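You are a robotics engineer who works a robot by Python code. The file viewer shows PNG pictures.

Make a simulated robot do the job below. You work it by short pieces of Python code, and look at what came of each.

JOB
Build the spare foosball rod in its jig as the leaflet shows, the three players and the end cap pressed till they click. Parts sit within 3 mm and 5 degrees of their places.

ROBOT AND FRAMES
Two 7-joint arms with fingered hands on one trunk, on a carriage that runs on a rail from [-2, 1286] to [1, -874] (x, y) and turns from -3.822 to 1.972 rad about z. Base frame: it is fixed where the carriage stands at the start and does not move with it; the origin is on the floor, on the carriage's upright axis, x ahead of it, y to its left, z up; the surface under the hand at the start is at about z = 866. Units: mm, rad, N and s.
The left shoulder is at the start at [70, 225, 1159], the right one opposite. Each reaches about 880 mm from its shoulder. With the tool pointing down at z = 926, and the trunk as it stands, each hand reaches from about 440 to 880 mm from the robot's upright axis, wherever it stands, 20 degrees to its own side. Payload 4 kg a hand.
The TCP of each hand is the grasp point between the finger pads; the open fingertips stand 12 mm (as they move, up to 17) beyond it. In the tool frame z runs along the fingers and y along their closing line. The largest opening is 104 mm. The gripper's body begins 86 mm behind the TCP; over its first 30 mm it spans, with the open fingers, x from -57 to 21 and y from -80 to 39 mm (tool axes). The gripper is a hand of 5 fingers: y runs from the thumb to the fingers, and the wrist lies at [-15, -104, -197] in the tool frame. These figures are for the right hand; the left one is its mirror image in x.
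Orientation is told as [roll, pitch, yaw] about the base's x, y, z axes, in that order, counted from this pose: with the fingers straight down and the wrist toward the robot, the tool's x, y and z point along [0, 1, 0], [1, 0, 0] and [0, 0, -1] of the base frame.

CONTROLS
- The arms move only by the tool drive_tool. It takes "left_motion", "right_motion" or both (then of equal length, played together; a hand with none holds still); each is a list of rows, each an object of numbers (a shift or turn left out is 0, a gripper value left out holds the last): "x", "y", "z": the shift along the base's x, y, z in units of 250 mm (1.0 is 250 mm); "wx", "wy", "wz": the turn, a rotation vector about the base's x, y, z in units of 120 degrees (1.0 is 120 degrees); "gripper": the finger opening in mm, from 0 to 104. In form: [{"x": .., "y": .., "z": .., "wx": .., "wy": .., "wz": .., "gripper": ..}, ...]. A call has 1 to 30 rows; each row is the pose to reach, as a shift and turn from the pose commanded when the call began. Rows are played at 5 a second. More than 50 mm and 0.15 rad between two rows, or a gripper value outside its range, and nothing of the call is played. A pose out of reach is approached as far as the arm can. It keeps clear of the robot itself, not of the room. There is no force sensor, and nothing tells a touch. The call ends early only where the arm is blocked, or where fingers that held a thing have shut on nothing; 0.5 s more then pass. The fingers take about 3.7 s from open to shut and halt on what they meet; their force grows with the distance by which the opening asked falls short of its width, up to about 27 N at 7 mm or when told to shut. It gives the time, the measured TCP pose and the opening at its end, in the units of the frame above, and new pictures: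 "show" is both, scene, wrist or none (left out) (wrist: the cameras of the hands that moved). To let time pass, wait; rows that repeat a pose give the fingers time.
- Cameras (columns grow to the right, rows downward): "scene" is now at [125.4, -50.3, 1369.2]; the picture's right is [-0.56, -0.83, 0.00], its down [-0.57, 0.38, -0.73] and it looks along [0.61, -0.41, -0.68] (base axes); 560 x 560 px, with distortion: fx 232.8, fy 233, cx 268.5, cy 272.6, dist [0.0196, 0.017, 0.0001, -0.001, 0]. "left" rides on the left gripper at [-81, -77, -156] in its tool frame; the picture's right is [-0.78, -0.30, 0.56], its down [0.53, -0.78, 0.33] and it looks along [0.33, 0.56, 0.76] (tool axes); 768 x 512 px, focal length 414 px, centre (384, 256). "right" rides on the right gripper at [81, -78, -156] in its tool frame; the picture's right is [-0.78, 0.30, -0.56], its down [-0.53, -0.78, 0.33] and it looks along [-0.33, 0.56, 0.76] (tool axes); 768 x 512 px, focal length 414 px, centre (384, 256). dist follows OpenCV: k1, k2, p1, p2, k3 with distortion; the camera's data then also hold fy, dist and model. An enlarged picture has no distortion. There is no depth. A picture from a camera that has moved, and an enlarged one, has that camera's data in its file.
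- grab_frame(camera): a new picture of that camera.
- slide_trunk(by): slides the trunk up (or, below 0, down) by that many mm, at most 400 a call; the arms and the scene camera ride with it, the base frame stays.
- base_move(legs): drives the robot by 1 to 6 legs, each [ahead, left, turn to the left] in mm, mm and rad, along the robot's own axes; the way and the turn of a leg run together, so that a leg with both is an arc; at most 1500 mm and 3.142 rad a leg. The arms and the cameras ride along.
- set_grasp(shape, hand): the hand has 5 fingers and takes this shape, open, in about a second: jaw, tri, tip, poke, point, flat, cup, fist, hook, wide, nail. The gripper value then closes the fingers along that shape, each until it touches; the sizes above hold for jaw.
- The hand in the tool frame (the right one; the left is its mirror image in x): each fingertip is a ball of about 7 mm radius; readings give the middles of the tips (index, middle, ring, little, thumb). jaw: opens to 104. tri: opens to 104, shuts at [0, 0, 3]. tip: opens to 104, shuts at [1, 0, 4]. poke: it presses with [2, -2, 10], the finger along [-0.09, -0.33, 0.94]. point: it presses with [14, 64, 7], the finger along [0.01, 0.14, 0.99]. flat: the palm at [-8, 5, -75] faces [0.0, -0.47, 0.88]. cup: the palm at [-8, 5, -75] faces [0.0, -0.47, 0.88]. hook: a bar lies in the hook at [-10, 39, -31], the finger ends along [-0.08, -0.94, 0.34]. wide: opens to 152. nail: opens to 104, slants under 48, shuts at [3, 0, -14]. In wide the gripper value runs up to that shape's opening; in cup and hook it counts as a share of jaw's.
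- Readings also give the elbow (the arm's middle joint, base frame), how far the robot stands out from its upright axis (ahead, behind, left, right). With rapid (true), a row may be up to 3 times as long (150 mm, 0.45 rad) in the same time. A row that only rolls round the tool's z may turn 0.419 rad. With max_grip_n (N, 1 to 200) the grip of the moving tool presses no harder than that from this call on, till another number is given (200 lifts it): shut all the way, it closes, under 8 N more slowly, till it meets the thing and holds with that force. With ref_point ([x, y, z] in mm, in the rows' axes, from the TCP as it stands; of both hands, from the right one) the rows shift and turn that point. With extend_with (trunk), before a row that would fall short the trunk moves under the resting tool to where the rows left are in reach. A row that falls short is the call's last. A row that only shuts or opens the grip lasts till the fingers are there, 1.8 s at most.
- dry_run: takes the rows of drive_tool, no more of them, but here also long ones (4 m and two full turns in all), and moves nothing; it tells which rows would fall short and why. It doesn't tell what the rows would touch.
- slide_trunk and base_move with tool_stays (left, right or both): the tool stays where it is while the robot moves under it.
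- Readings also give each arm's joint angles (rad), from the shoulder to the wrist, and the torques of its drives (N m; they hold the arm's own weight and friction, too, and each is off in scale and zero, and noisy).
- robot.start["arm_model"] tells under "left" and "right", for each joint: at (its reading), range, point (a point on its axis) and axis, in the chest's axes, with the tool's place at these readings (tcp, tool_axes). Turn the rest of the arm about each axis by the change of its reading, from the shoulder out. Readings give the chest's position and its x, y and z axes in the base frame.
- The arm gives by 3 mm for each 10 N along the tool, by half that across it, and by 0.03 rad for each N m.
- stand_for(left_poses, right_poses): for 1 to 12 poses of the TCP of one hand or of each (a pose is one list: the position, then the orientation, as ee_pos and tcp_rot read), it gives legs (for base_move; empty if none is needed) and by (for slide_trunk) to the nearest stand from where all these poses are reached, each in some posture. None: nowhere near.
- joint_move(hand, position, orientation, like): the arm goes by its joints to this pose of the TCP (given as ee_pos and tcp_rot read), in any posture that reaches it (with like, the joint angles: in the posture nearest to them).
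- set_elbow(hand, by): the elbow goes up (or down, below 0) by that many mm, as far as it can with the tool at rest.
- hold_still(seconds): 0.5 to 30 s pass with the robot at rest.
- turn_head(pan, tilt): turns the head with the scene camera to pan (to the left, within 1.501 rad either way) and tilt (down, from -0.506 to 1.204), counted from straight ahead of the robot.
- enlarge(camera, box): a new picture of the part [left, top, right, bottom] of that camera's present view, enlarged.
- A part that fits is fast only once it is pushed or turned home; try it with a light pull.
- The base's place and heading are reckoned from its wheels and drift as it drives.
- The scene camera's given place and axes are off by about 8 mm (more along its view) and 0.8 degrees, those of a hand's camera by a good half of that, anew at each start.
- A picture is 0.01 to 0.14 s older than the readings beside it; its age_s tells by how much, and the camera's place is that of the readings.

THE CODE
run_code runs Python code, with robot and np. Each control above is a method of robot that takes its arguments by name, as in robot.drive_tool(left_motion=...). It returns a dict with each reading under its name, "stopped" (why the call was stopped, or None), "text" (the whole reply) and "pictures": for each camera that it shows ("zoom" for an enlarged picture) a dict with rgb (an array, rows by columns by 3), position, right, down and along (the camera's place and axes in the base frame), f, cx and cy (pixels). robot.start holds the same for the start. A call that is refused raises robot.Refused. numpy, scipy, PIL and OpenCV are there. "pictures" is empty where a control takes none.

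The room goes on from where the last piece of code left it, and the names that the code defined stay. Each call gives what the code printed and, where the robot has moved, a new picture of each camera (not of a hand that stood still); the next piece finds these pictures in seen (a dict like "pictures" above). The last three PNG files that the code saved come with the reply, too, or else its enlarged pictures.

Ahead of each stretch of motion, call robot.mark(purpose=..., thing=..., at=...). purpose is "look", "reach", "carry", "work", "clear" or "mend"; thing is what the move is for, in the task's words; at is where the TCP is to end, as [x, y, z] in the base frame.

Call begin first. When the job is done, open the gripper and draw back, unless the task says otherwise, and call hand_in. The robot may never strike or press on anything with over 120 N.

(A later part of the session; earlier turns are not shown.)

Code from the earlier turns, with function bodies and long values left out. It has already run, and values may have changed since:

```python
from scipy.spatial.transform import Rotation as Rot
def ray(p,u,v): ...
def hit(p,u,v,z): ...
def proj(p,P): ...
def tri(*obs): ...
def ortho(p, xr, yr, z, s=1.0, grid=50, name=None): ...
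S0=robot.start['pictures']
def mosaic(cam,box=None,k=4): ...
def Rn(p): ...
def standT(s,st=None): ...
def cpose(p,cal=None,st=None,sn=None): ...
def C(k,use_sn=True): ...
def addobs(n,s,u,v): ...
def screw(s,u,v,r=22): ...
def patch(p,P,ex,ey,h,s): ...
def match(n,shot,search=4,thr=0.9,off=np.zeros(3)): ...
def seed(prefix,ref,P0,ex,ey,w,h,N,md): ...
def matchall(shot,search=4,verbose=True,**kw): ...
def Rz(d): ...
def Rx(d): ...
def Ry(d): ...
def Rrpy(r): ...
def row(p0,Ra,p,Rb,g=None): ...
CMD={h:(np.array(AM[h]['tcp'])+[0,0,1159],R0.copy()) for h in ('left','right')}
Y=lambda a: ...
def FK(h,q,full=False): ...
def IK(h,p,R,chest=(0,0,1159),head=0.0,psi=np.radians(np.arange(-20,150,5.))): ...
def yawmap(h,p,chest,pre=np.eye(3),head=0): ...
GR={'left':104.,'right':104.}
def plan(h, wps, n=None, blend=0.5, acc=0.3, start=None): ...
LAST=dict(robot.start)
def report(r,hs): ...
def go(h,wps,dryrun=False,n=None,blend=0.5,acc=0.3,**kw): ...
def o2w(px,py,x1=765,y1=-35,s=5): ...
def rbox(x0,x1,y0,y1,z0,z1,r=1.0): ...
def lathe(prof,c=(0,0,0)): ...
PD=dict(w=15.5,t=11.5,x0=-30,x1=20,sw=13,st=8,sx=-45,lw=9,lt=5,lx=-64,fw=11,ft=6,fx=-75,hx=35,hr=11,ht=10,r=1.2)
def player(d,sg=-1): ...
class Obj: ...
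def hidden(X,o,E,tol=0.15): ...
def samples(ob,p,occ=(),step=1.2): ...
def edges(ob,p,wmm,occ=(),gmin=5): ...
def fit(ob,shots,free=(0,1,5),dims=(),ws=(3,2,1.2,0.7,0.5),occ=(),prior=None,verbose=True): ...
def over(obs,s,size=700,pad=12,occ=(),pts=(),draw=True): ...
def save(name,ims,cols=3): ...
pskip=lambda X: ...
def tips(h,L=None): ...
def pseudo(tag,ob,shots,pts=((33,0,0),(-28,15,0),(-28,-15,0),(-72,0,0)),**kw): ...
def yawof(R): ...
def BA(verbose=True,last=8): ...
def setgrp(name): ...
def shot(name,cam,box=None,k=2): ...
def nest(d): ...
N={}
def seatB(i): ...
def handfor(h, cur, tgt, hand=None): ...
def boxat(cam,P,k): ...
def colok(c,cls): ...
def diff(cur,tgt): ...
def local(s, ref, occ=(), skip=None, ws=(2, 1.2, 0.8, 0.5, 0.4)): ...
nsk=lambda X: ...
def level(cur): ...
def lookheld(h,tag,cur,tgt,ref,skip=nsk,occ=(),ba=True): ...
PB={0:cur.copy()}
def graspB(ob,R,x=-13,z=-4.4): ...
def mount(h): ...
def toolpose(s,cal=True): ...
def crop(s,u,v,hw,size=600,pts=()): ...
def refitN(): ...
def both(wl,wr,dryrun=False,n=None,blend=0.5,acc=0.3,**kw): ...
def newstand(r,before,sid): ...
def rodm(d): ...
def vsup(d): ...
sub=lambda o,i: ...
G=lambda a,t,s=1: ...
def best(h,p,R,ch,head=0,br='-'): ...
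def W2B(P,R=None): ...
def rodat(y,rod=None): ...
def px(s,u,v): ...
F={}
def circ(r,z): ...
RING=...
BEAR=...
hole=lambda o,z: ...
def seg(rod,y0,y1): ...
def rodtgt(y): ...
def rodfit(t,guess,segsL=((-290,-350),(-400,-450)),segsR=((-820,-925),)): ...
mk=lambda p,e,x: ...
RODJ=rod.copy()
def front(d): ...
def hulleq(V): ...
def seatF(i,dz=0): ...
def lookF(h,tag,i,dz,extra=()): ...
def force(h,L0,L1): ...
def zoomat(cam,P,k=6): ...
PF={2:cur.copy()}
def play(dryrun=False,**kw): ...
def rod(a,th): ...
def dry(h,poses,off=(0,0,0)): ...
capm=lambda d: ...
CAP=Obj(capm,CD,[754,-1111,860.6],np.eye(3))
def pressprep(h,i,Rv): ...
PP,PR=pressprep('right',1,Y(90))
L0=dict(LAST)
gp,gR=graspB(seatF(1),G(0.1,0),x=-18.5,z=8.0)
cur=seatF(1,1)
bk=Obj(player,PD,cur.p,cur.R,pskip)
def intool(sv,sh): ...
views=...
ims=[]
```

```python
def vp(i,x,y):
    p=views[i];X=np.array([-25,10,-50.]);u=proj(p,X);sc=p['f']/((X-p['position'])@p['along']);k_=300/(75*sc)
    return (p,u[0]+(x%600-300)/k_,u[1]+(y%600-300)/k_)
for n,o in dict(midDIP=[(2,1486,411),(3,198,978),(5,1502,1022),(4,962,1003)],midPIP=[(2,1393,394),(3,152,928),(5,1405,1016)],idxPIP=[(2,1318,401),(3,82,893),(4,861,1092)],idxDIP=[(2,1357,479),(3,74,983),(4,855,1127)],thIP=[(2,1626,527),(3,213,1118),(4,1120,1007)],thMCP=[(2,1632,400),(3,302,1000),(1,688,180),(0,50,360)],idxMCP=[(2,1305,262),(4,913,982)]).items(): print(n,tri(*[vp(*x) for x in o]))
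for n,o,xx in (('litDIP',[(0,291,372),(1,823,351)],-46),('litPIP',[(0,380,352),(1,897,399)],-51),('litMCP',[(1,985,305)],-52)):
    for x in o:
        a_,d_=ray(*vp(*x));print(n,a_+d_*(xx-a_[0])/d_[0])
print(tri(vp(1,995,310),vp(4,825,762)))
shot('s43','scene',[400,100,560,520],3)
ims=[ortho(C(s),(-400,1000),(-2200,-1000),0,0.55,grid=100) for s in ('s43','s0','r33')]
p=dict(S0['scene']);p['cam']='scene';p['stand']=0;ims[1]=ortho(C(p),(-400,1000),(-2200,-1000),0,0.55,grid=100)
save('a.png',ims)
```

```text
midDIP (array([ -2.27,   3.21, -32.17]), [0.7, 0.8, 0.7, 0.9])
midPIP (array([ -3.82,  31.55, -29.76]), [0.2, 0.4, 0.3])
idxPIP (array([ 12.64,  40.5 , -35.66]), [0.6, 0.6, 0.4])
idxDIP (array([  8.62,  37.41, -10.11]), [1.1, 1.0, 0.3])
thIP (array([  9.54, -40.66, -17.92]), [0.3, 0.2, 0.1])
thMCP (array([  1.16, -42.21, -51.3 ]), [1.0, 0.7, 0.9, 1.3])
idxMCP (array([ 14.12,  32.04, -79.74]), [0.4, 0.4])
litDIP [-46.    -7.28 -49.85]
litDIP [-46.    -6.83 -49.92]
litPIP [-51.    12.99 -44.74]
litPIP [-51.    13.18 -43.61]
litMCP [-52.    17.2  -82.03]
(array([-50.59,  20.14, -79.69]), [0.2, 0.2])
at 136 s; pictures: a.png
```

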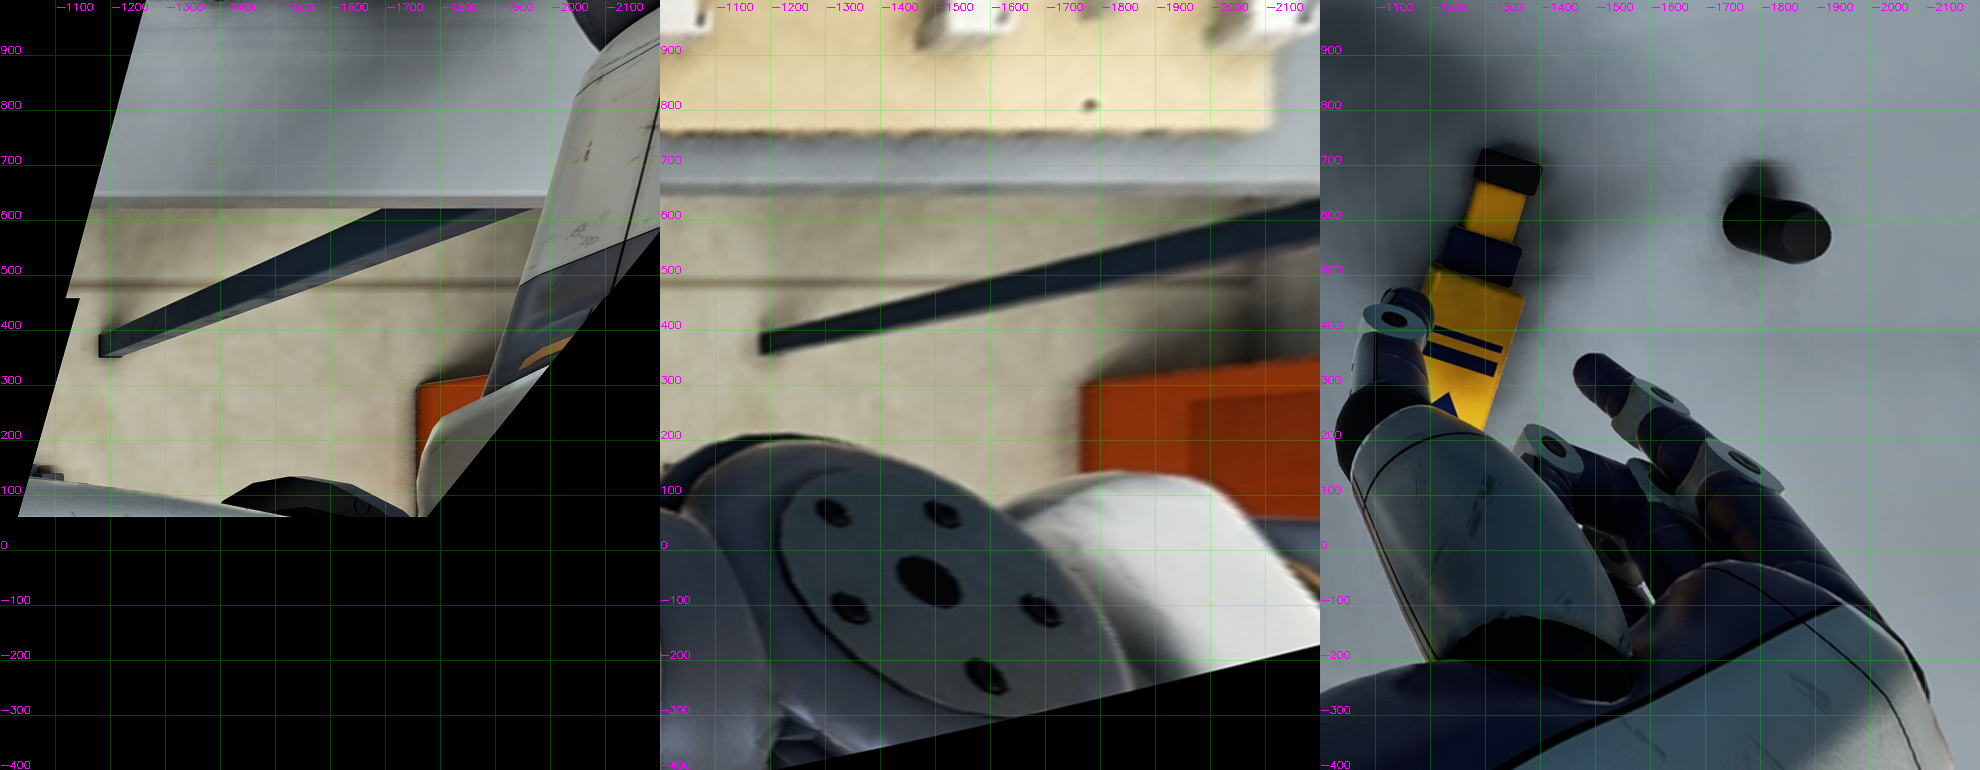

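```python
def handpts(w,h='right'):
    ch_=[[((0,-(w/2+7.5),3),8.5),((.5,-(w/2+17.5),-18),9.5),((1,-42+(46-w)*.15,-51),12),((2,-35,-100),17)],
     [((0,w/2+7,4),7),((1,w/2+14,-10),8),((4.5,40.5-(46-w)*.15,-35.7),9),((11,28,-78),12),((6,-55,-130),17)],
     [((-9,-4,-47),7),((-10,3,-32),8),((-12,31,-30),9),((-10,28,-77),12),((-10,-55,-130),22)],
     [((-25,-7,-56),7),((-26,-1,-40),8),((-29,26,-36),9),((-29,25,-80),12),((-25,-55,-130),22)],
     [((-36,-8,-62),7),((-39,-7,-50),7),((-44,13,-44),8),((-47,17,-81),11),((-40,-55,-130),17)],
     [((-15,-78,-162),42),((-15,-104,-197),46)],[((85,-84,-165),27),((30,-85,-175),12)]]
    P=[];Rr=[]
    for c in ch_:
        for (a,ra),(b,rb) in zip(c[:-1],c[1:]):
            for t in np.linspace(0,1,7): P.append(np.array(a)*(1-t)+np.array(b)*t);Rr.append(ra*(1-t)+rb*t)
    P=np.array(P)
    if h=='left': P[:,0]*=-1
    return P,np.array(Rr)
def dbox(X,lo,hi):
    q=np.maximum(np.array(lo)-X,X-np.array(hi));return np.linalg.norm(np.maximum(q,0),axis=1)+np.minimum(q.max(1),0)
pc=tri((C('r21'),*px('r21',371,84)),(C('r19'),*px('r19',265,255)))[0];pn=tri((C('r21'),*px('r21',351,113)),(C('r19'),*px('r19',240,296)))[0];print(pc,pn,hit(C('r21'),*px('r21',357,154),869),hit(C('r21'),*px('r21',384,113),869))
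def clear(p,R,w,h='right',extra={}):
    P,r=handpts(w,h);X=P@R.T+p
    d=dict(table=X[:,2]-860.6,rack=dbox(X,(533,-898,860),(576,-165,869.5)),post=dbox(X,(538,-891,860),(571,-872,899)),rod=np.hypot(np.hypot(X[:,0]-435.8,X[:,2]-903),np.minimum(X[:,1]+1100,0))-7,board=dbox(X,(348,-798,860),(493,60,872.6)),
       pl3=np.minimum(dbox(X,(405,-790,872),(456,-757,916)),dbox(X,(361,-785,872),(482,-762,916))),wall=868-X[:,0])
    L=np.stack([(X[:,0]-650)*0.485+(X[:,2]-861)*0.875,X[:,1],-(X[:,0]-655)*0.875+(X[:,2]-861)*0.485],1);d['leaf']=dbox(L,(0,-798,-150),(303,-370,0))
    for n,(lo,hi) in extra.items(): d[n]=dbox(X,lo,hi)
    return {n:round(float((v-r).min()),1) for n,v in d.items() if (v-r).min()<25}
ch2=np.array([1,-874,1159.])
def PK(yaw,al): return Rz(yaw-90)@Ry(al)@Y(90)   # little-finger side down by al
bb={'bear':((480,-842,860),(518,-804,885))}
for al in (25,30,35):
    for yaw in (60,70,80,90):
        R=PK(yaw,al);p=RING.pt([0,0,9])-R@[0,0,3.4];print('ring',al,yaw,clear(p,R,36,extra=bb),best('right',p,R,ch2))
for yaw in (0,20,40,60):
    R=PK(yaw,30);p=BEAR.pt([0,0,15])-R@[0,0,3.4];print('bear',yaw,clear(p,R,36),best('right',p,R,ch2))
for yaw in (-20,0,20,40,60):
    R=PK(yaw,30);p=CAP.pt([0,0,12])-R@[0,0,3.4];print('cap',yaw,clear(p,R,34),best('right',p,R,ch2))
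def TH(roll,al): return Ry(-roll)@Rx(90)@PK(180,al)
for al in (30,):
  for roll in (30,45,60,75,90):
    R=TH(roll,al)
    for y in (-1115,-950,-800):
        p=np.array([435.8,y,903])-R@[0,0,3.4];print('thread',al,roll,y,clear(p,R,22,extra=bb),best('right',p,R,ch2),p+R@[-15,-104,-197])
```

```text
[ 567.74 -882.44  892.82] [ 544.31 -882.63  889.57] [ 538.16 -900.49  869.  ] [ 577.47 -901.91  869.  ]
ring 25 60 {'table': 0.9, 'rack': 22.4, 'post': 13.4, 'rod': 2.1, 'bear': 21.4}  0.72/55
ring 25 70 {'table': 0.9, 'rack': 19.6, 'post': 9.7, 'rod': 8.7, 'bear': 17.8}  0.82/70
ring 25 80 {'table': 0.9, 'rack': 18.3, 'post': 1.8, 'rod': 15.0, 'bear': 15.5}  0.89/85
ring 25 90 {'table': 0.9, 'rack': 18.8, 'post': 2.4, 'rod': 20.4, 'bear': 15.4}  0.79/85
ring 30 60 {'table': 0.9, 'rack': 18.4, 'post': 10.8, 'rod': 4.5, 'bear': 22.2}  0.78/59
ring 30 70 {'table': 0.9, 'rack': 14.5, 'post': 6.9, 'rod': 10.9, 'bear': 18.3}  0.88/80
ring 30 80 {'table': 0.9, 'rack': 12.7, 'post': -2.8, 'rod': 17.1, 'bear': 15.4}  0.81/80
ring 30 90 {'table': 0.9, 'rack': 13.2, 'post': -3.4, 'rod': 22.5, 'bear': 14.3}  0.73/85
ring 35 60 {'table': 0.9, 'rack': 14.7, 'post': 8.2, 'rod': 6.9, 'bear': 22.8}  0.84/65
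ring 35 70 {'table': 0.9, 'rack': 9.7, 'post': 2.2, 'rod': 13.1, 'bear': 18.7}  0.86/80
ring 35 80 {'table': 0.9, 'rack': 7.1, 'post': -4.9, 'rod': 19.0, 'bear': 15.4}  0.77/80
ring 35 90 {'table': 0.9, 'rack': 7.7, 'post': -8.7, 'rod': 24.3, 'bear': 13.4}  0.67/85
bear 0 {'table': 6.7, 'rack': 3.4, 'post': 3.7, 'rod': 8.3, 'board': 17.0}  0.48/25
bear 20 {'table': 6.7, 'rack': 4.6, 'post': -4.8, 'rod': 16.5}  0.58/29
bear 40 {'table': 6.7, 'rack': 7.9, 'post': -5.2, 'board': 19.7}  0.76/50
bear 60 {'table': 6.7, 'rack': 13.3, 'post': 6.1, 'board': 11.9}  0.88/90
cap -20 {'table': 3.0}  1.12/80
cap 0 {'table': 3.0}  0.96/55
cap 20 {'table': 3.0}  0.47/10
cap 40 {'table': 3.0}    .   
cap 60 {'table': 3.0}    .   
thread 30 30 -1115 {'rod': 8.5}  0.28/100 [  469.27 -1281.05  1053.03]
thread 30 30 -950 {'rod': 3.0}  0.18/35 [  469.27 -1116.05  1053.03]
thread 30 30 -800 {'rod': 3.0, 'board': 14.2, 'pl3': 1.8}  0.37/50 [ 469.27 -966.05 1053.03]
thread 30 45 -1115 {'table': 18.4, 'rod': 8.5}  0.36/95 [  429.3  -1281.05  1056.58]
thread 30 45 -950 {'table': 18.4, 'rod': 3.0}  0.14/115 [  429.3  -1116.05  1056.58]
thread 30 45 -800 {'table': 18.4, 'rod': 3.0, 'board': 10.5, 'pl3': 1.8}  0.37/80 [ 429.3  -966.05 1056.58]
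thread 30 60 -1115 {'table': 9.3, 'rod': 8.5}  0.46/95 [  389.77 -1281.05  1049.66]
thread 30 60 -950 {'table': 9.3, 'rod': 3.0}  0.01/10 [  389.77 -1116.05  1049.66]
thread 30 60 -800 {'table': 9.3, 'rod': 3.0, 'board': 7.4, 'pl3': 2.3}  0.41/80 [ 389.77 -966.05 1049.66]
thread 30 75 -1115 {'table': 1.8, 'rod': 8.5}  0.40/35 [  353.38 -1281.05  1032.75]
thread 30 75 -950 {'table': 1.8, 'rod': 3.0}  0.22/110 [  353.38 -1116.05  1032.75]
thread 30 75 -800 {'table': 1.8, 'rod': 3.0, 'board': 5.2, 'pl3': 2.5}  0.32/65 [ 353.38 -966.05 1032.75]
thread 30 90 -1115 {'table': -3.5, 'rod': 8.5}  0.35/20 [  322.61 -1281.05  1007.  ]
thread 30 90 -950 {'table': -3.5, 'rod': 3.0}  0.17/10 [  322.61 -1116.05  1007.  ]
thread 30 90 -800 {'table': -3.5, 'rod': 3.0, 'board': 4.2, 'pl3': 2.5}  0.27/65 [ 322.61 -966.05 1007.  ]
at 136 s; pictures: none, as the robot has not moved
```

```python
p0,Ra=CMD['right']
robot.mark(purpose='clear',thing='second player front half',at=[470,-870,985])
r=play(right=[(p0,Ra,42)])
w=[(p0+[0,0,24],None,42,14),(p0+[8,-25,58],None,40,35),((470,-870,985),PK(67,30),38)]
r=go('right',w)
shot('s44','scene',[130,205,430,345],6);matchall('s44',3,thr=0.92);BA(False)
fit(PB[0],['s44'],(0,1,5),occ=[N[0],RODJ]);diff(PB[0],seatB(0))
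for i in (1,2):
    PF[i]=seatF(i);fit(PF[i],['s44'],(0,1,5));diff(PF[i],seatB(i))
ob=F['F1'];gp,gR=graspB(ob,G(yawof(ob.R),0,-1),x=-21.5,z=8.2)
robot.mark(purpose='reach',thing='third player front half',at=gp.tolist())
before=dict(LAST)
r=robot.base_move(legs=[[0,-268,0]]);print(r['robot x, y, heading'],r['chest position'],r['stopped'])
newstand(r,before,2)
r=robot.set_grasp(shape='tip',hand='left');GR['left']=104.;report(r,['left'])
```

```text
right t 137.1 pos [417.9, -583.6, 914.3] err [-0.1  -0.67  0.  ] rot err [ 4.   -0.   -3.56] grip 42.5
  q [1.243, 0.578, -1.344, 2.0, 1.471, -1.086, -0.218] tau [21.53, 0.33, 6.58, 2.04, 0.28, 0.58, 0.09] elbow [352.7, -992.6, 1068.8] chest [0.6, -601.2, 1158.9]
  tips [[-0.4, 28.3, 4.5], [-9.1, -4.3, -46.5], [-25.4, -6.9, -57.9], [-37.2, -6.7, -64.1], [-0.3, -28.7, 3.1]]
right joints allow a turn about the tool's z of [2.793, -2.967]
13 rows
right t 140.2 pos [470.0, -870.2, 985.3] err [-0.  -0.2  0.3] rot err [ 5.68 -1.98 -2.37] grip 38.0
  q [1.22, 1.103, -1.122, 1.566, 2.199, -1.492, -0.55] tau [19.59, 4.74, 6.85, 1.81, 0.74, 0.27, 0.1] elbow [232.5, -1121.0, 1109.9] chest [0.5, -601.1, 1159.0]
  tips [[0.6, 26.6, 3.8], [-9.1, -4.3, -46.5], [-24.4, -6.8, -55.1], [-36.2, -7.7, -61.7], [0.1, -26.4, 3.5]]
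right joints allow a turn about the tool's z of [3.491, -1.047]
s44 lf 20 [-0.12 -0.1   1.  ] [0.05 0.06 0.01]
s44 scr 1 [ 0.57 -0.32  0.93] [0. 0. 0.]
p [ 434.92 -393.02  903.2 ] rpy [0.   0.   0.17] n [194] med 0.09 sd [0.09 0.07 0.08] {}
part - target [-0.47  0.1   0.16] rot [0.   0.   0.12]
p [ 435.74 -582.56  903.2 ] rpy [0.   0.   0.85] n [327] med 0.08 sd [0.06 0.05 0.09] {}
part - target [0.18 0.57 0.16] rot [0.   0.   0.81]
p [ 435.99 -773.69  903.2 ] rpy [ 0.    0.   -0.19] n [296] med 0.08 sd [0.06 0.06 0.09] {}
part - target [ 0.12 -0.4   0.16] rot [ 0.    0.   -0.29]
[-0.1, -870.4, 0.004] [1.7, -867.3, 1159.5] None
shift [   0.5  -265.47    0.  ]
left t 143.7 pos [461.9, -537.6, 1005.1] err [-0.36 -1.02  0.64] rot err [ 0.    0.56 -2.  ] grip 98.1
  q [1.215, 1.318, -0.969, 2.126, 1.328, -1.52, 0.754] tau [11.14, 1.25, 6.43, 0.75, -0.46, 0.36, -0.05] elbow [173.1, -317.6, 1136.3] chest [2.0, -869.4, 1159.0]
  tips [[0.3, 57.9, 3.3], [9.1, -2.4, -46.3], [24.8, -7.3, -50.3], [37.8, -8.8, -57.6], [-0.1, -59.1, 2.0]]
at 144 s; pictures: scene, right, left, 745_zoom.png, 746_zoom.png, 747_zoom.png
```

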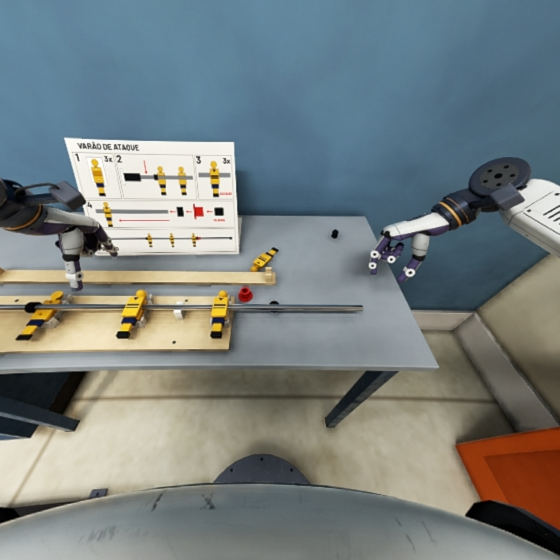

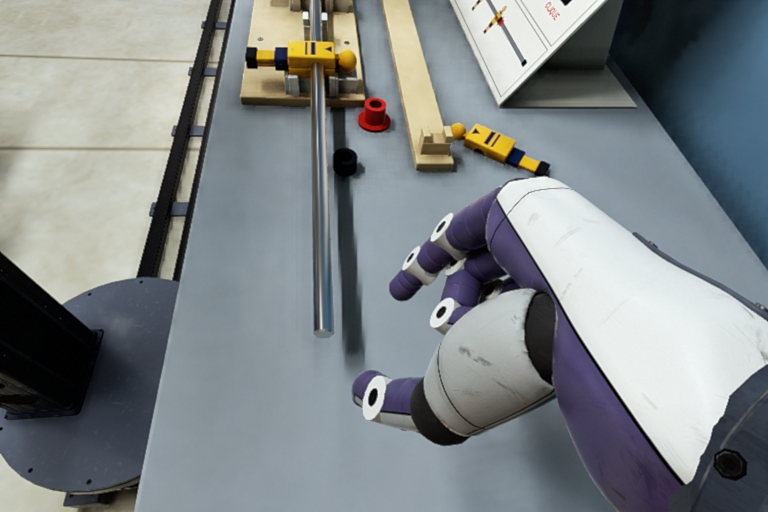

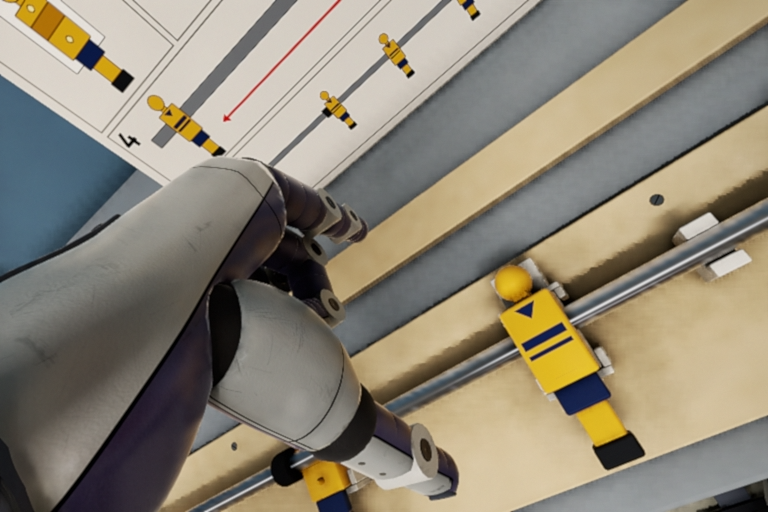

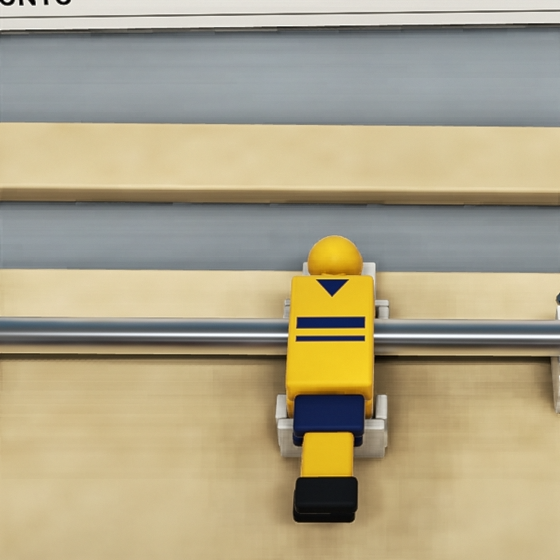

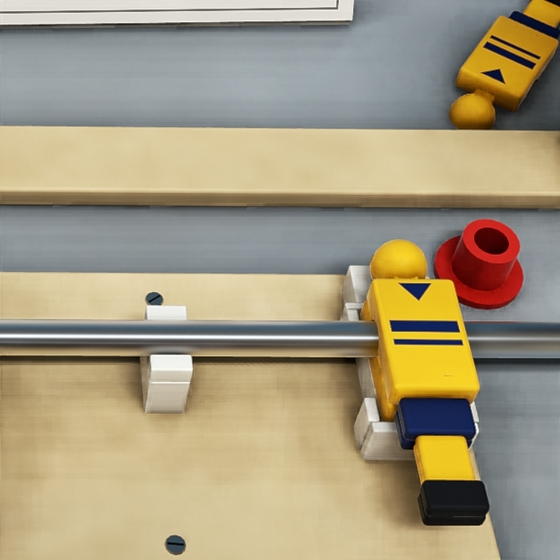

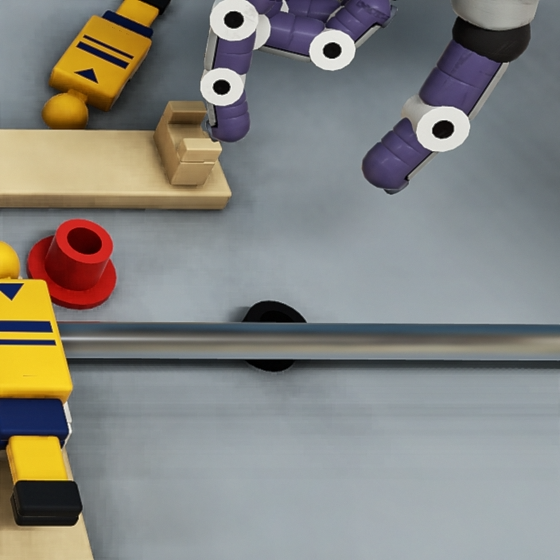

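```python
print(LAST['text'])
shot('s45','scene',[0,135,380,355],6);shot('r45','right',None,2);shot('l45','left',None,2);shot('r45z','right',[260,280,388,365],6)
for s in ('s45','r45','l45'): matchall(s,8,thr=0.92)
BA(False)
pseudo('F1',F['F1'],['s45','r45'],verbose=False);pseudo('BEAR',BEAR,['s45','r45'],pts=((0,0,8),),verbose=False);pseudo('RING',RING,['r45'],pts=((0,0,8),),verbose=False);pseudo('CAP',CAP,['s21b','r21','r22','r33','s45'],pts=((0,0,12),),verbose=False)
pseudo('PF1',PF[1],['s44','s45','l45'],verbose=False,pts=((33,0,8),(-28,15,13),(-28,-15,13),(-72,0,6)));pseudo('PF2',PF[2],['s44','s45','r45'],verbose=False,pts=((33,0,8),(-28,15,13),(-28,-15,13),(-72,0,6)))
BA(last=4)
mount('left')
for h,s in (('left','l45'),('right','r45')):
    P,T=toolpose(s);P,T=W2B(P,T);print(h,P-CMD[h][0],np.array(LAST[h+'_ee_pos'])-CMD[h][0],Rot.from_matrix(T@CMD[h][1].T).as_rotvec()*1000)
ED=dict(rr=7,c=1,cl=1)
END=Obj(lambda d:[(lathe([(d['rr'],-50),(d['rr'],-d['cl']),(d['rr']-d['c'],0)]),'a')],ED,rodat(-1099,RODJ),RODJ.R.copy(),lambda X:X[:,2]<-49.5)
fit(END,['r45z','s45'],(0,1,2),ws=(2,1.2,.7,.5))
save('a.png',[over([END],'r45z',700,4),over([END],'s45',700,4)])
```

```text
t: 143.7
left_ee_pos: [461.9, -537.6, 1005.1]
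left_tcp_rot: [0.0, 0.21, -0.002]
left_grip_width: 98.1
left_shape: tip
left_fingertips: [[0.3, 57.9, 3.3], [9.1, -2.4, -46.3], [24.8, -7.3, -50.3], [37.8, -8.8, -57.6], [-0.1, -59.1, 2.0]]
left_joint angles: [1.215, 1.318, -0.969, 2.126, 1.328, -1.52, 0.754]
left_joint torques: [11.14, 1.25, 6.43, 0.75, -0.46, 0.36, -0.05]
left_elbow: [173.1, -317.6, 1136.3]
right_ee_pos: [471.9, -1137.2, 985.0]
right_tcp_rot: [0.525, -0.004, 1.165]
right_grip_width: 38.0
right_shape: tip
right_fingertips: [[0.6, 26.6, 3.8], [-9.1, -4.3, -46.5], [-24.4, -6.8, -55.1], [-36.2, -7.7, -61.7], [0.1, -26.4, 3.5]]
right_joint angles: [1.22, 1.103, -1.122, 1.567, 2.197, -1.491, -0.548]
right_joint torques: [19.39, 4.99, 6.79, 1.49, 0.78, 0.21, 0.08]
right_elbow: [235.8, -1386.0, 1111.7]
trunk travel left (down, up): [-654.0, 286.0]
robot x, y, heading: [-0.1, -870.5, 0.004]
stands out: [583.0, 228.0, 2375.0, 591.0]
chest position: [2.0, -869.4, 1159.0]
chest axes: [[1.0, -0.0001, 0.0001], [0.0001, 1.0, 0.0], [-0.0001, 0.0, 1.0]]
head pan, tilt: [-0.002, 0.848]
s45 lf 44 [ 0.38 -0.18  1.  ] [0.07 0.06 0.01]
s45 scr 3 [ 0.37 -0.31  0.97] [0.31 0.07 0.01]
r45 lf 2 [-0.33  0.28  0.99] [0.34 0.01 0.01]
r45 scr 2 [ 0.64 -0.02  0.95] [0.26 0.08 0.03]
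l45 lf 13 [-1.33  0.45  0.99] [0.08 0.12 0.01]
l45 scr 2 [-1.02  0.46  0.98] [0.25 0.16 0.01]
scene [ 15.29   8.69 -10.43   9.58   5.51   3.31] sd [0.87 0.86 0.88 0.48 0.67 0.66]
left [-4.3   1.74 -1.14  0.69  3.31  7.46] sd [1.   0.97 0.92 0.59 0.52 0.65]
right [ 7.98  1.96 -2.29 -4.62  1.31 -4.87] sd [0.59 0.58 0.69 0.44 0.28 0.56]
stand 1 [-0.34  0.09  0.01] [0.39 0.46 0.57]
stand 2 [-0.17 -0.21 -0.55] [0.71 0.76 1.01]
s44 29 rms 0.16 [ 0.01 -0.17 -0.01 -0.    0.18 -0.12]
s45 61 rms 0.11 [-0.17  0.12  0.39 -0.27  0.6   0.07]
r45 14 rms 0.12 [ 0.4  -0.26  0.35 -0.07 -0.03  0.15]
l45 19 rms 0.16 [-0.84  0.45  1.04  0.34 -0.57  0.54]
zb 872.03 +- 0.70
[ -80.57  -77.19 -155.3 ] [0.96 0.78 0.82] 8 [1.33 0.94 1.01]
left [-0.3  -1.25  0.04] [-0.36 -1.02  0.64] [ 0.28  2.63 -1.76]
right [ 0.08 -0.99  0.36] [ 1.4  -1.73 -0.  ] [ 3.75 -0.36 -2.64]
p [  437.44 -1100.12   902.11] rpy [90.    0.    0.06] n [77, 93] med 0.04 sd [0.06 0.14 0.13] {}
at 144 s; pictures: a.png
```

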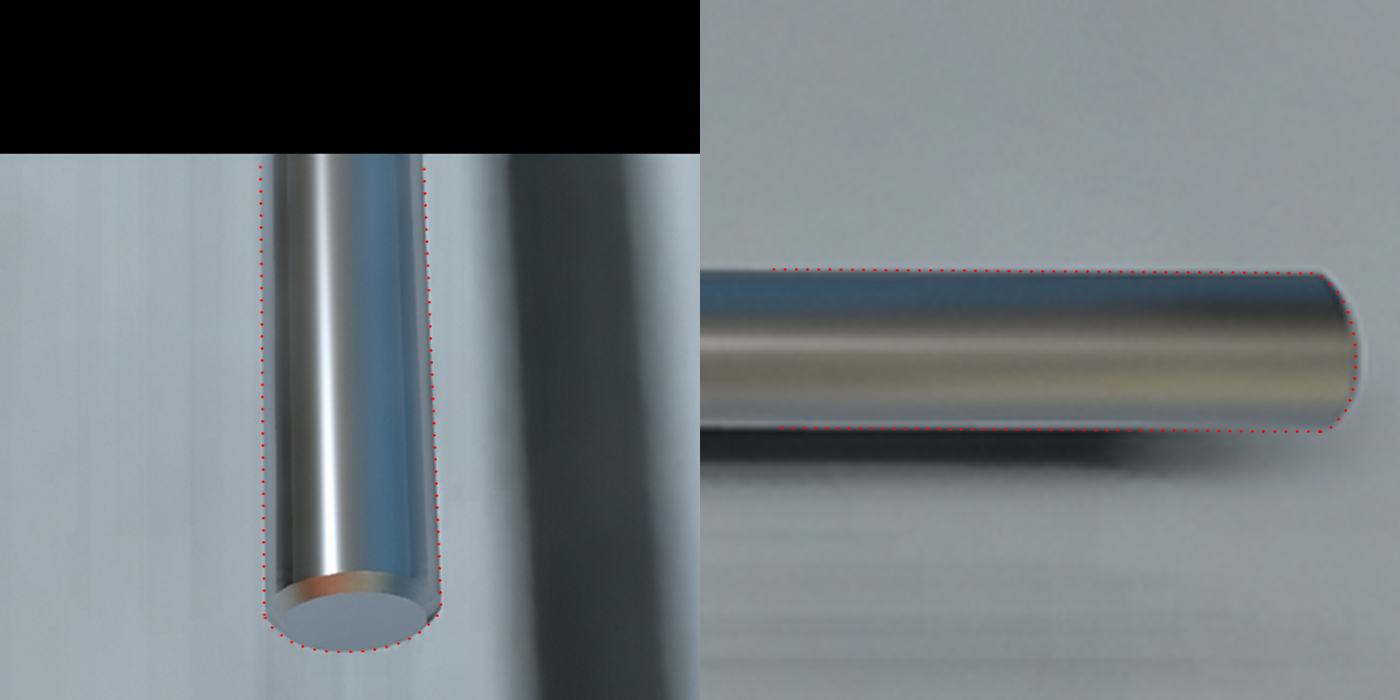

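```python
for h in CMD: CMD[h]=(CMD[h][0]+[0,-1.1,0],CMD[h][1])
refitN();zs=N[0].p[2]+13.05
for i in range(3): PB[i].p[2]=zs
RODJ.p[2]=zs-0.2
fit(PB[0],['s44','s45'],(0,1,5),occ=[N[0],RODJ]);diff(PB[0],seatB(0))
ob=F['F1'];fit(ob,['s45','r45','r20','r21','s21b'],(0,1,2,5));gp,gR=graspB(ob,G(yawof(ob.R),0,-1),x=-21,z=8.0);print(gp,clear(gp+[0,0,.5],gR,46,'left'))
p0,Ra=CMD['left']
print(dry('left',[((545,-800,985),Y(40)),(gp+[0,0,30],gR),(gp,gR),(gp+[-15,0,70],gR),((520,-760,970),Y(0)),((415,-393,960),Y(-90)),((415,-393,914),Y(-90))]))
w=[((535,-790,985),Y(38),62,30),(gp+[-10,4,65],gR,48,30),(gp+[0,0,28],gR,46,20)]
for p,R,g in plan('left',w)[::2]: print(p,clear(p,R,g,'left'))
robot.mark(purpose='reach',thing='third player front half',at=gp.tolist())
r=go('left',w)
shot('l46','left',None,2);shot('s46','scene',boxat('scene',ob.p,6),6)
q=ob.copy();fit(q,['l46'],(0,1,5))
save('a.png',[over([q],'l46',600,25),over([q],'s46',600,60)])
```

```text
p [ 429.74 -393.27  889.48] rpy [0.   0.   0.08] n [287, 244] med 0.05 sd [0.08 0.07 0.14 0.09] {}
p [ 429.93 -583.43  889.48] rpy [0.   0.   0.07] n [162, 278] med 0.10 sd [0.05 0.07 0.12] {}
p [ 430.24 -773.75  889.48] rpy [0.   0.   0.12] n [255, 258] med 0.10 sd [0.04 0.06 0.12] {}
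p [ 435.35 -392.66  902.53] rpy [0.   0.   0.16] n [184, 200] med 0.12 sd [0.07 0.06 0.07] {}
part - target [0.43 0.6  0.17] rot [0.   0.   0.08]
p [ 620.97 -862.54  859.96] rpy [  0.     0.   143.51] n [256, 204, 343, 324, 271] med 0.04 sd [0.05 0.02 0.05 0.04] {}
[ 638.26 -874.65  871.36] {'table': -0.2}
every row is in reach
[ 463.43 -541.75 1004.14] {}
[ 472.81 -574.3  1001.63] {}
[ 488.69 -629.38  997.39] {}
[ 504.79 -685.23  993.08] {}
[ 520.9  -741.08  988.77] {}
[ 541.39 -793.33  981.45] {}
[ 581.09 -829.86  960.96] {}
[ 620.72 -863.91  938.86] {}
[ 635.31 -873.46  910.22] {}
[ 638.26 -874.65  899.36] {}
19 rows
left t 148.0 pos [637.6, -875.7, 899.0] err [-0.66 -1.05 -0.36] rot err [ 0.38  2.2  -0.5 ] grip 45.6
  q [1.559, -0.035, -1.763, 1.096, 1.086, -1.712, 2.068] tau [21.27, -1.93, 5.23, 0.42, -0.86, -0.39, 0.0] elbow [413.5, -674.0, 1149.7] chest [2.0, -869.3, 1158.8]
  tips [[0.1, 30.4, 4.2], [8.5, -4.5, -46.6], [25.4, -6.9, -54.9], [36.7, -8.1, -62.5], [0.0, -30.6, 3.3]]
left joints allow a turn about the tool's z of [2.967, -0.698]
p [ 621.49 -863.62  859.96] rpy [  0.     0.   143.37] n [243] med 0.07 sd [0.07 0.07 0.11] {}
at 148 s; pictures: scene, left, a.png
```

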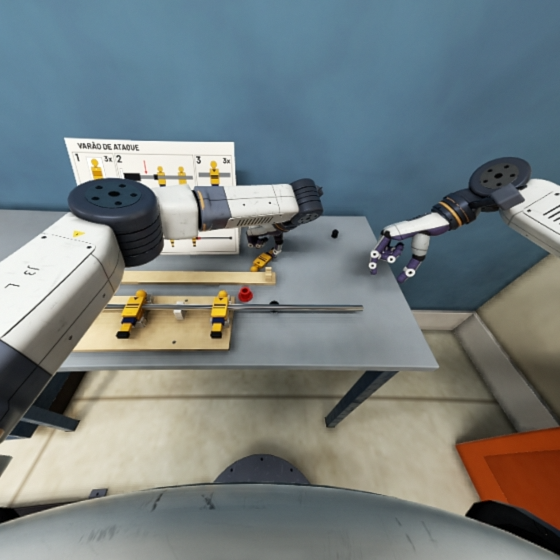

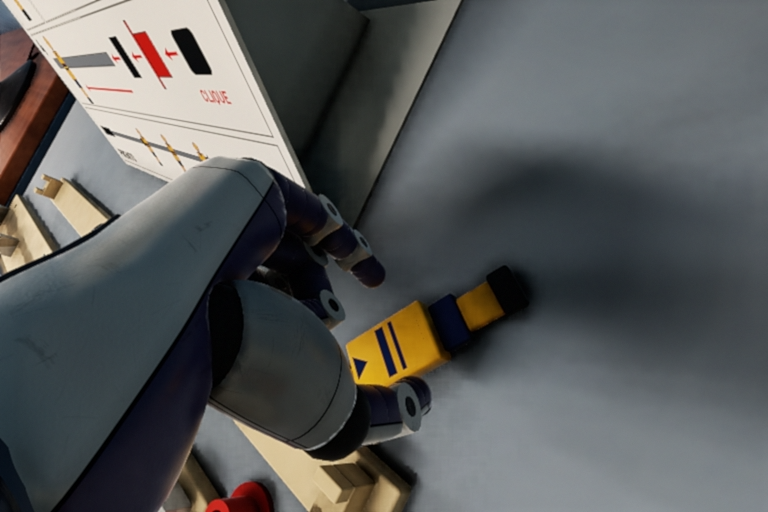

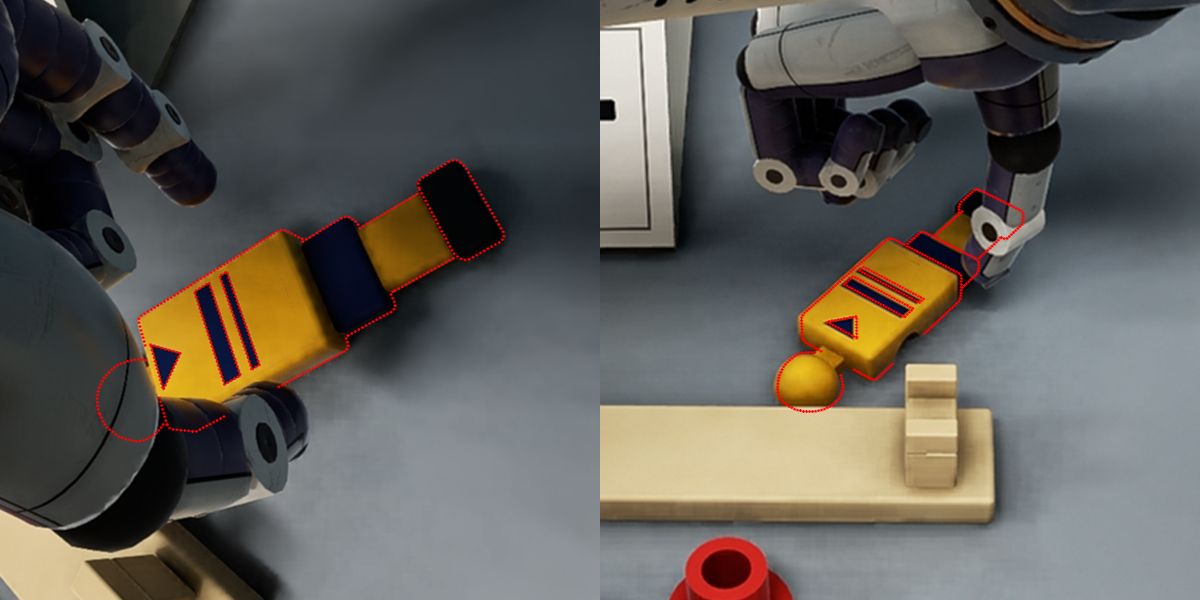

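```python
matchall('l46',4,thr=0.92);pseudo('F1',F['F1'],['l46','s46'],verbose=False);BA(last=2)
fit(ob,['s45','s46','l46','r20'],(0,1,2,5));gp,gR=graspB(ob,G(yawof(ob.R),0,-1),x=-21,z=8.2);print(gp)
r=go('left',[(gp+[0,0,10],gR,46,12),(gp,gR,46,8)])
shot('l47','left',[192,160,576,416],2)
q=ob.copy();fit(q,['l47'],(0,1,5));tp=tips('left')[[0,4]];print([(x-q.p)@q.R for x in tp])
if np.linalg.norm(q.p-ob.p)<3:
    r=play(left=[(*CMD['left'],24)],max_grip_n=18)
    shot('l48','left',[192,160,576,416],2);shot('s48','scene',boxat('scene',ob.p,6),6)
    Fg=ob.copy();fit(Fg,['l48','s48'],range(6),prior=[3,3,1,.01,.01,.05])
    tp=[(x,7) for x in tips('left')[[0,4]]];print([(x-Fg.p)@Fg.R for x,_ in tp])
    save('a.png',[over([Fg],s,600,25,pts=tp) for s in ('l48','s48')])
```

```text
l46 lf 3 [ 2.76 -0.34  0.96] [0.38 0.06 0.01]
scene [ 15.17   8.9  -10.23   9.46   5.39   3.22] sd [0.86 0.83 0.85 0.46 0.66 0.64]
left [-4.51  1.88 -0.99  0.43  3.14  7.44] sd [0.97 0.93 0.85 0.53 0.47 0.63]
right [ 7.9   1.95 -2.06 -4.58  1.26 -4.9 ] sd [0.57 0.58 0.64 0.43 0.27 0.55]
stand 1 [-0.43  0.01  0.01] [0.38 0.45 0.57]
stand 2 [-0.36 -0.42 -0.09] [0.65 0.73 0.92]
l46 7 rms 0.15 [ 0.11  0.07  1.14 -0.12  0.21  0.4 ]
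s46 4 rms 0.13 [-0.16  0.16  0.03 -0.22  0.6   0.11]
zb 872.07 +- 0.69
p [ 620.96 -862.64  859.9 ] rpy [  0.     0.   143.48] n [256, 200, 246, 343] med 0.04 sd [0.04 0.03 0.05 0.05] {}
[ 638.43 -874.83  871.5 ]
7 rows
left t 149.7 pos [637.9, -875.2, 872.8] err [-0.53 -0.37  1.3 ] rot err [0.   0.   0.43] grip 45.7
  q [1.443, -0.035, -1.662, 1.07, 0.929, -1.738, 2.039] tau [19.93, -3.41, 4.52, 1.35, -0.53, -0.28, -0.04] elbow [410.4, -672.2, 1115.1] chest [1.7, -869.4, 1159.0]
  tips [[0.1, 30.4, 4.2], [8.5, -4.5, -46.6], [25.4, -6.9, -54.9], [36.7, -8.1, -62.5], [0.0, -30.6, 3.3]]
left joints allow a turn about the tool's z of [2.967, -0.524]
p [ 621.76 -864.21  859.9 ] rpy [  0.     0.   143.47] n [166] med 0.09 sd [0.12 0.14 0.2 ] {}
[array([-19.39, -31.18,   8.7 ]), array([-19.53,  29.82,   9.6 ])]
left t 150.9 pos [638.0, -875.2, 872.5] err [-0.43 -0.37  1.  ] rot err [1.19 1.61 0.43] grip 28.9
  q [1.443, -0.035, -1.662, 1.07, 0.929, -1.738, 2.039] tau [20.56, -3.56, 5.01, 1.38, -0.45, -0.29, -0.09] elbow [410.4, -672.2, 1115.1] chest [1.9, -869.4, 1159.0]
  tips [[0.7, 20.2, 2.9], [8.1, -3.6, -54.3], [25.2, -6.9, -61.8], [36.1, -7.3, -66.9], [-0.1, -20.5, 1.7]]
left joints allow a turn about the tool's z of [2.967, -0.524]
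p [ 622.21 -862.86  858.81] rpy [  0.06  -0.02 143.5 ] n [145, 184] med 0.11 sd [0.09 0.08 0.08 0.34 0.26 0.17] {}
[array([-19.32, -19.66,  10.82]), array([-20.13,  21.04,  11.97])]
at 151 s; pictures: scene, left, a.png
```

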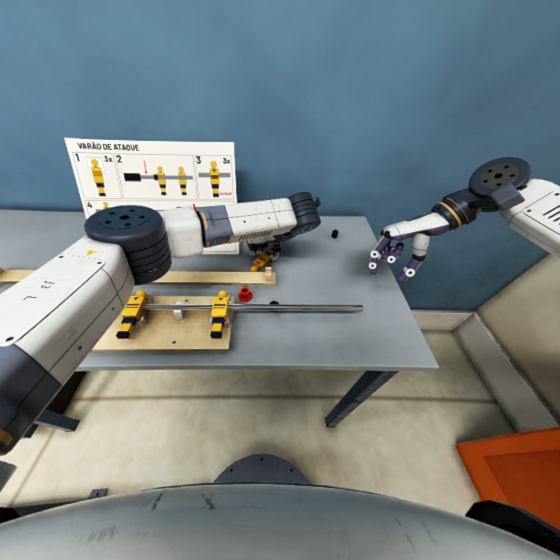

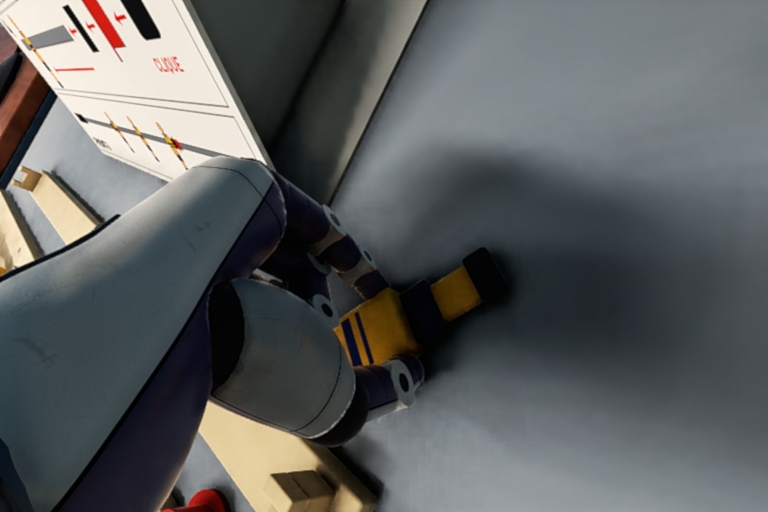

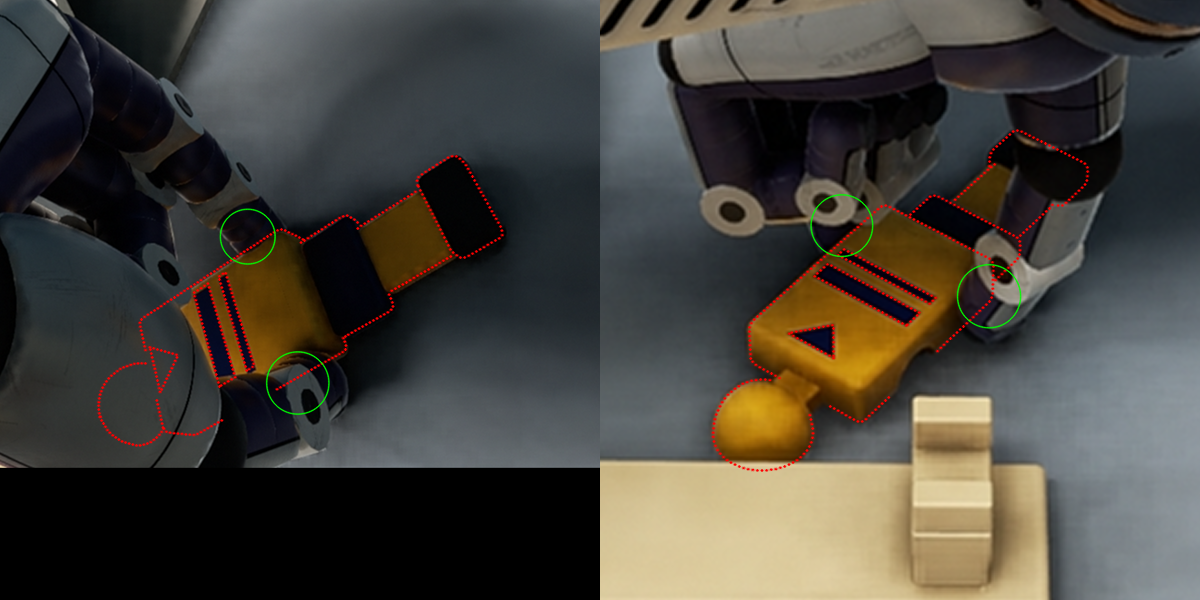

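```python
Fg.p=(Fg.p+ob.p)/2
tp_,tR=handfor('left',level(Fg),seatF(0));print(tp_)
p0,Ra=CMD['left']
robot.mark(purpose='carry',thing='third player front half',at=tp_.tolist())
w=[(p0+[0,0,24],None,None,15),(p0+[-14,0,68],Rz(-6)@Ra,None,35),((535,-800,972),Rz(-45)@Ra),(tp_+[6,-22,60],Rz(10)@tR),(tp_+[0,0,32],tR,None,24),(tp_+[0,0,11],None,None,11)]
print([c for c in [clear(p,R,30,'left') for p,R,g in plan('left',w)[3:]] if c])
t=go('left',w,dryrun=True);print(t)
if 'fall short' not in t:
    r=go('left',w);cur=lookF('left','49',0,11)
```

```text
[ 414.93 -391.96  914.67]
[{'rod': 24.6}, {'rod': 17.9}, {'rod': 14.3}, {'rod': 13.2}]
26 rows
every row is in reach
left fingertips at the last pose, as now bent (base frame): [[415.0, -412.0, 923.0], [423.0, -388.0, 980.0], [440.0, -385.0, 988.0], [451.0, -385.0, 993.0], [415.0, -371.0, 924.0]]
26 rows
left t 156.4 pos [414.0, -391.3, 925.5] err [-0.93  0.66 -0.17] rot err [ 8.   -0.99 -2.82] grip 28.4
  q [1.421, 1.511, -1.515, 1.522, 2.208, -1.489, -1.62] tau [8.81, -0.48, 6.92, 1.03, 0.75, 0.01, -0.06] elbow [108.9, -303.3, 1155.4] chest [2.1, -869.3, 1158.5]
  tips [[-0.4, 21.5, 4.1], [7.8, -2.6, -57.9], [24.8, -3.7, -65.3], [36.7, -5.0, -70.2], [-0.1, -19.9, 1.0]]
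left joints allow a turn about the tool's z of [1.745, -4.014]
l49 lf 5 [-1.23 -0.21  0.99] [0.04 0.08 0.01]
l49 scr 2 [ 0.42 -0.69  0.98] [0.05 0.07 0.01]
part - target [ 1.11  0.7  10.9 ] rot [ 1.36  0.24 -0.72]
local l49 [-0.07  0.17  0.55] 59
local s49 [-0.45 -0.35  0.68] 148
p [ 436.49 -392.01  913.09] rpy [ 1.25  0.26 -0.57] n [208, 231] med 0.08 sd [0.05 0.09 0.08 0.38 0.1  0.1 ] {}
part - target [ 1.14  0.64 10.56] rot [ 1.25  0.26 -0.73]
at pegs [ 1.13  0.46 10.5 ] [ 1.14  0.88 10.65]
at 156 s; pictures: scene, left, a.png
```

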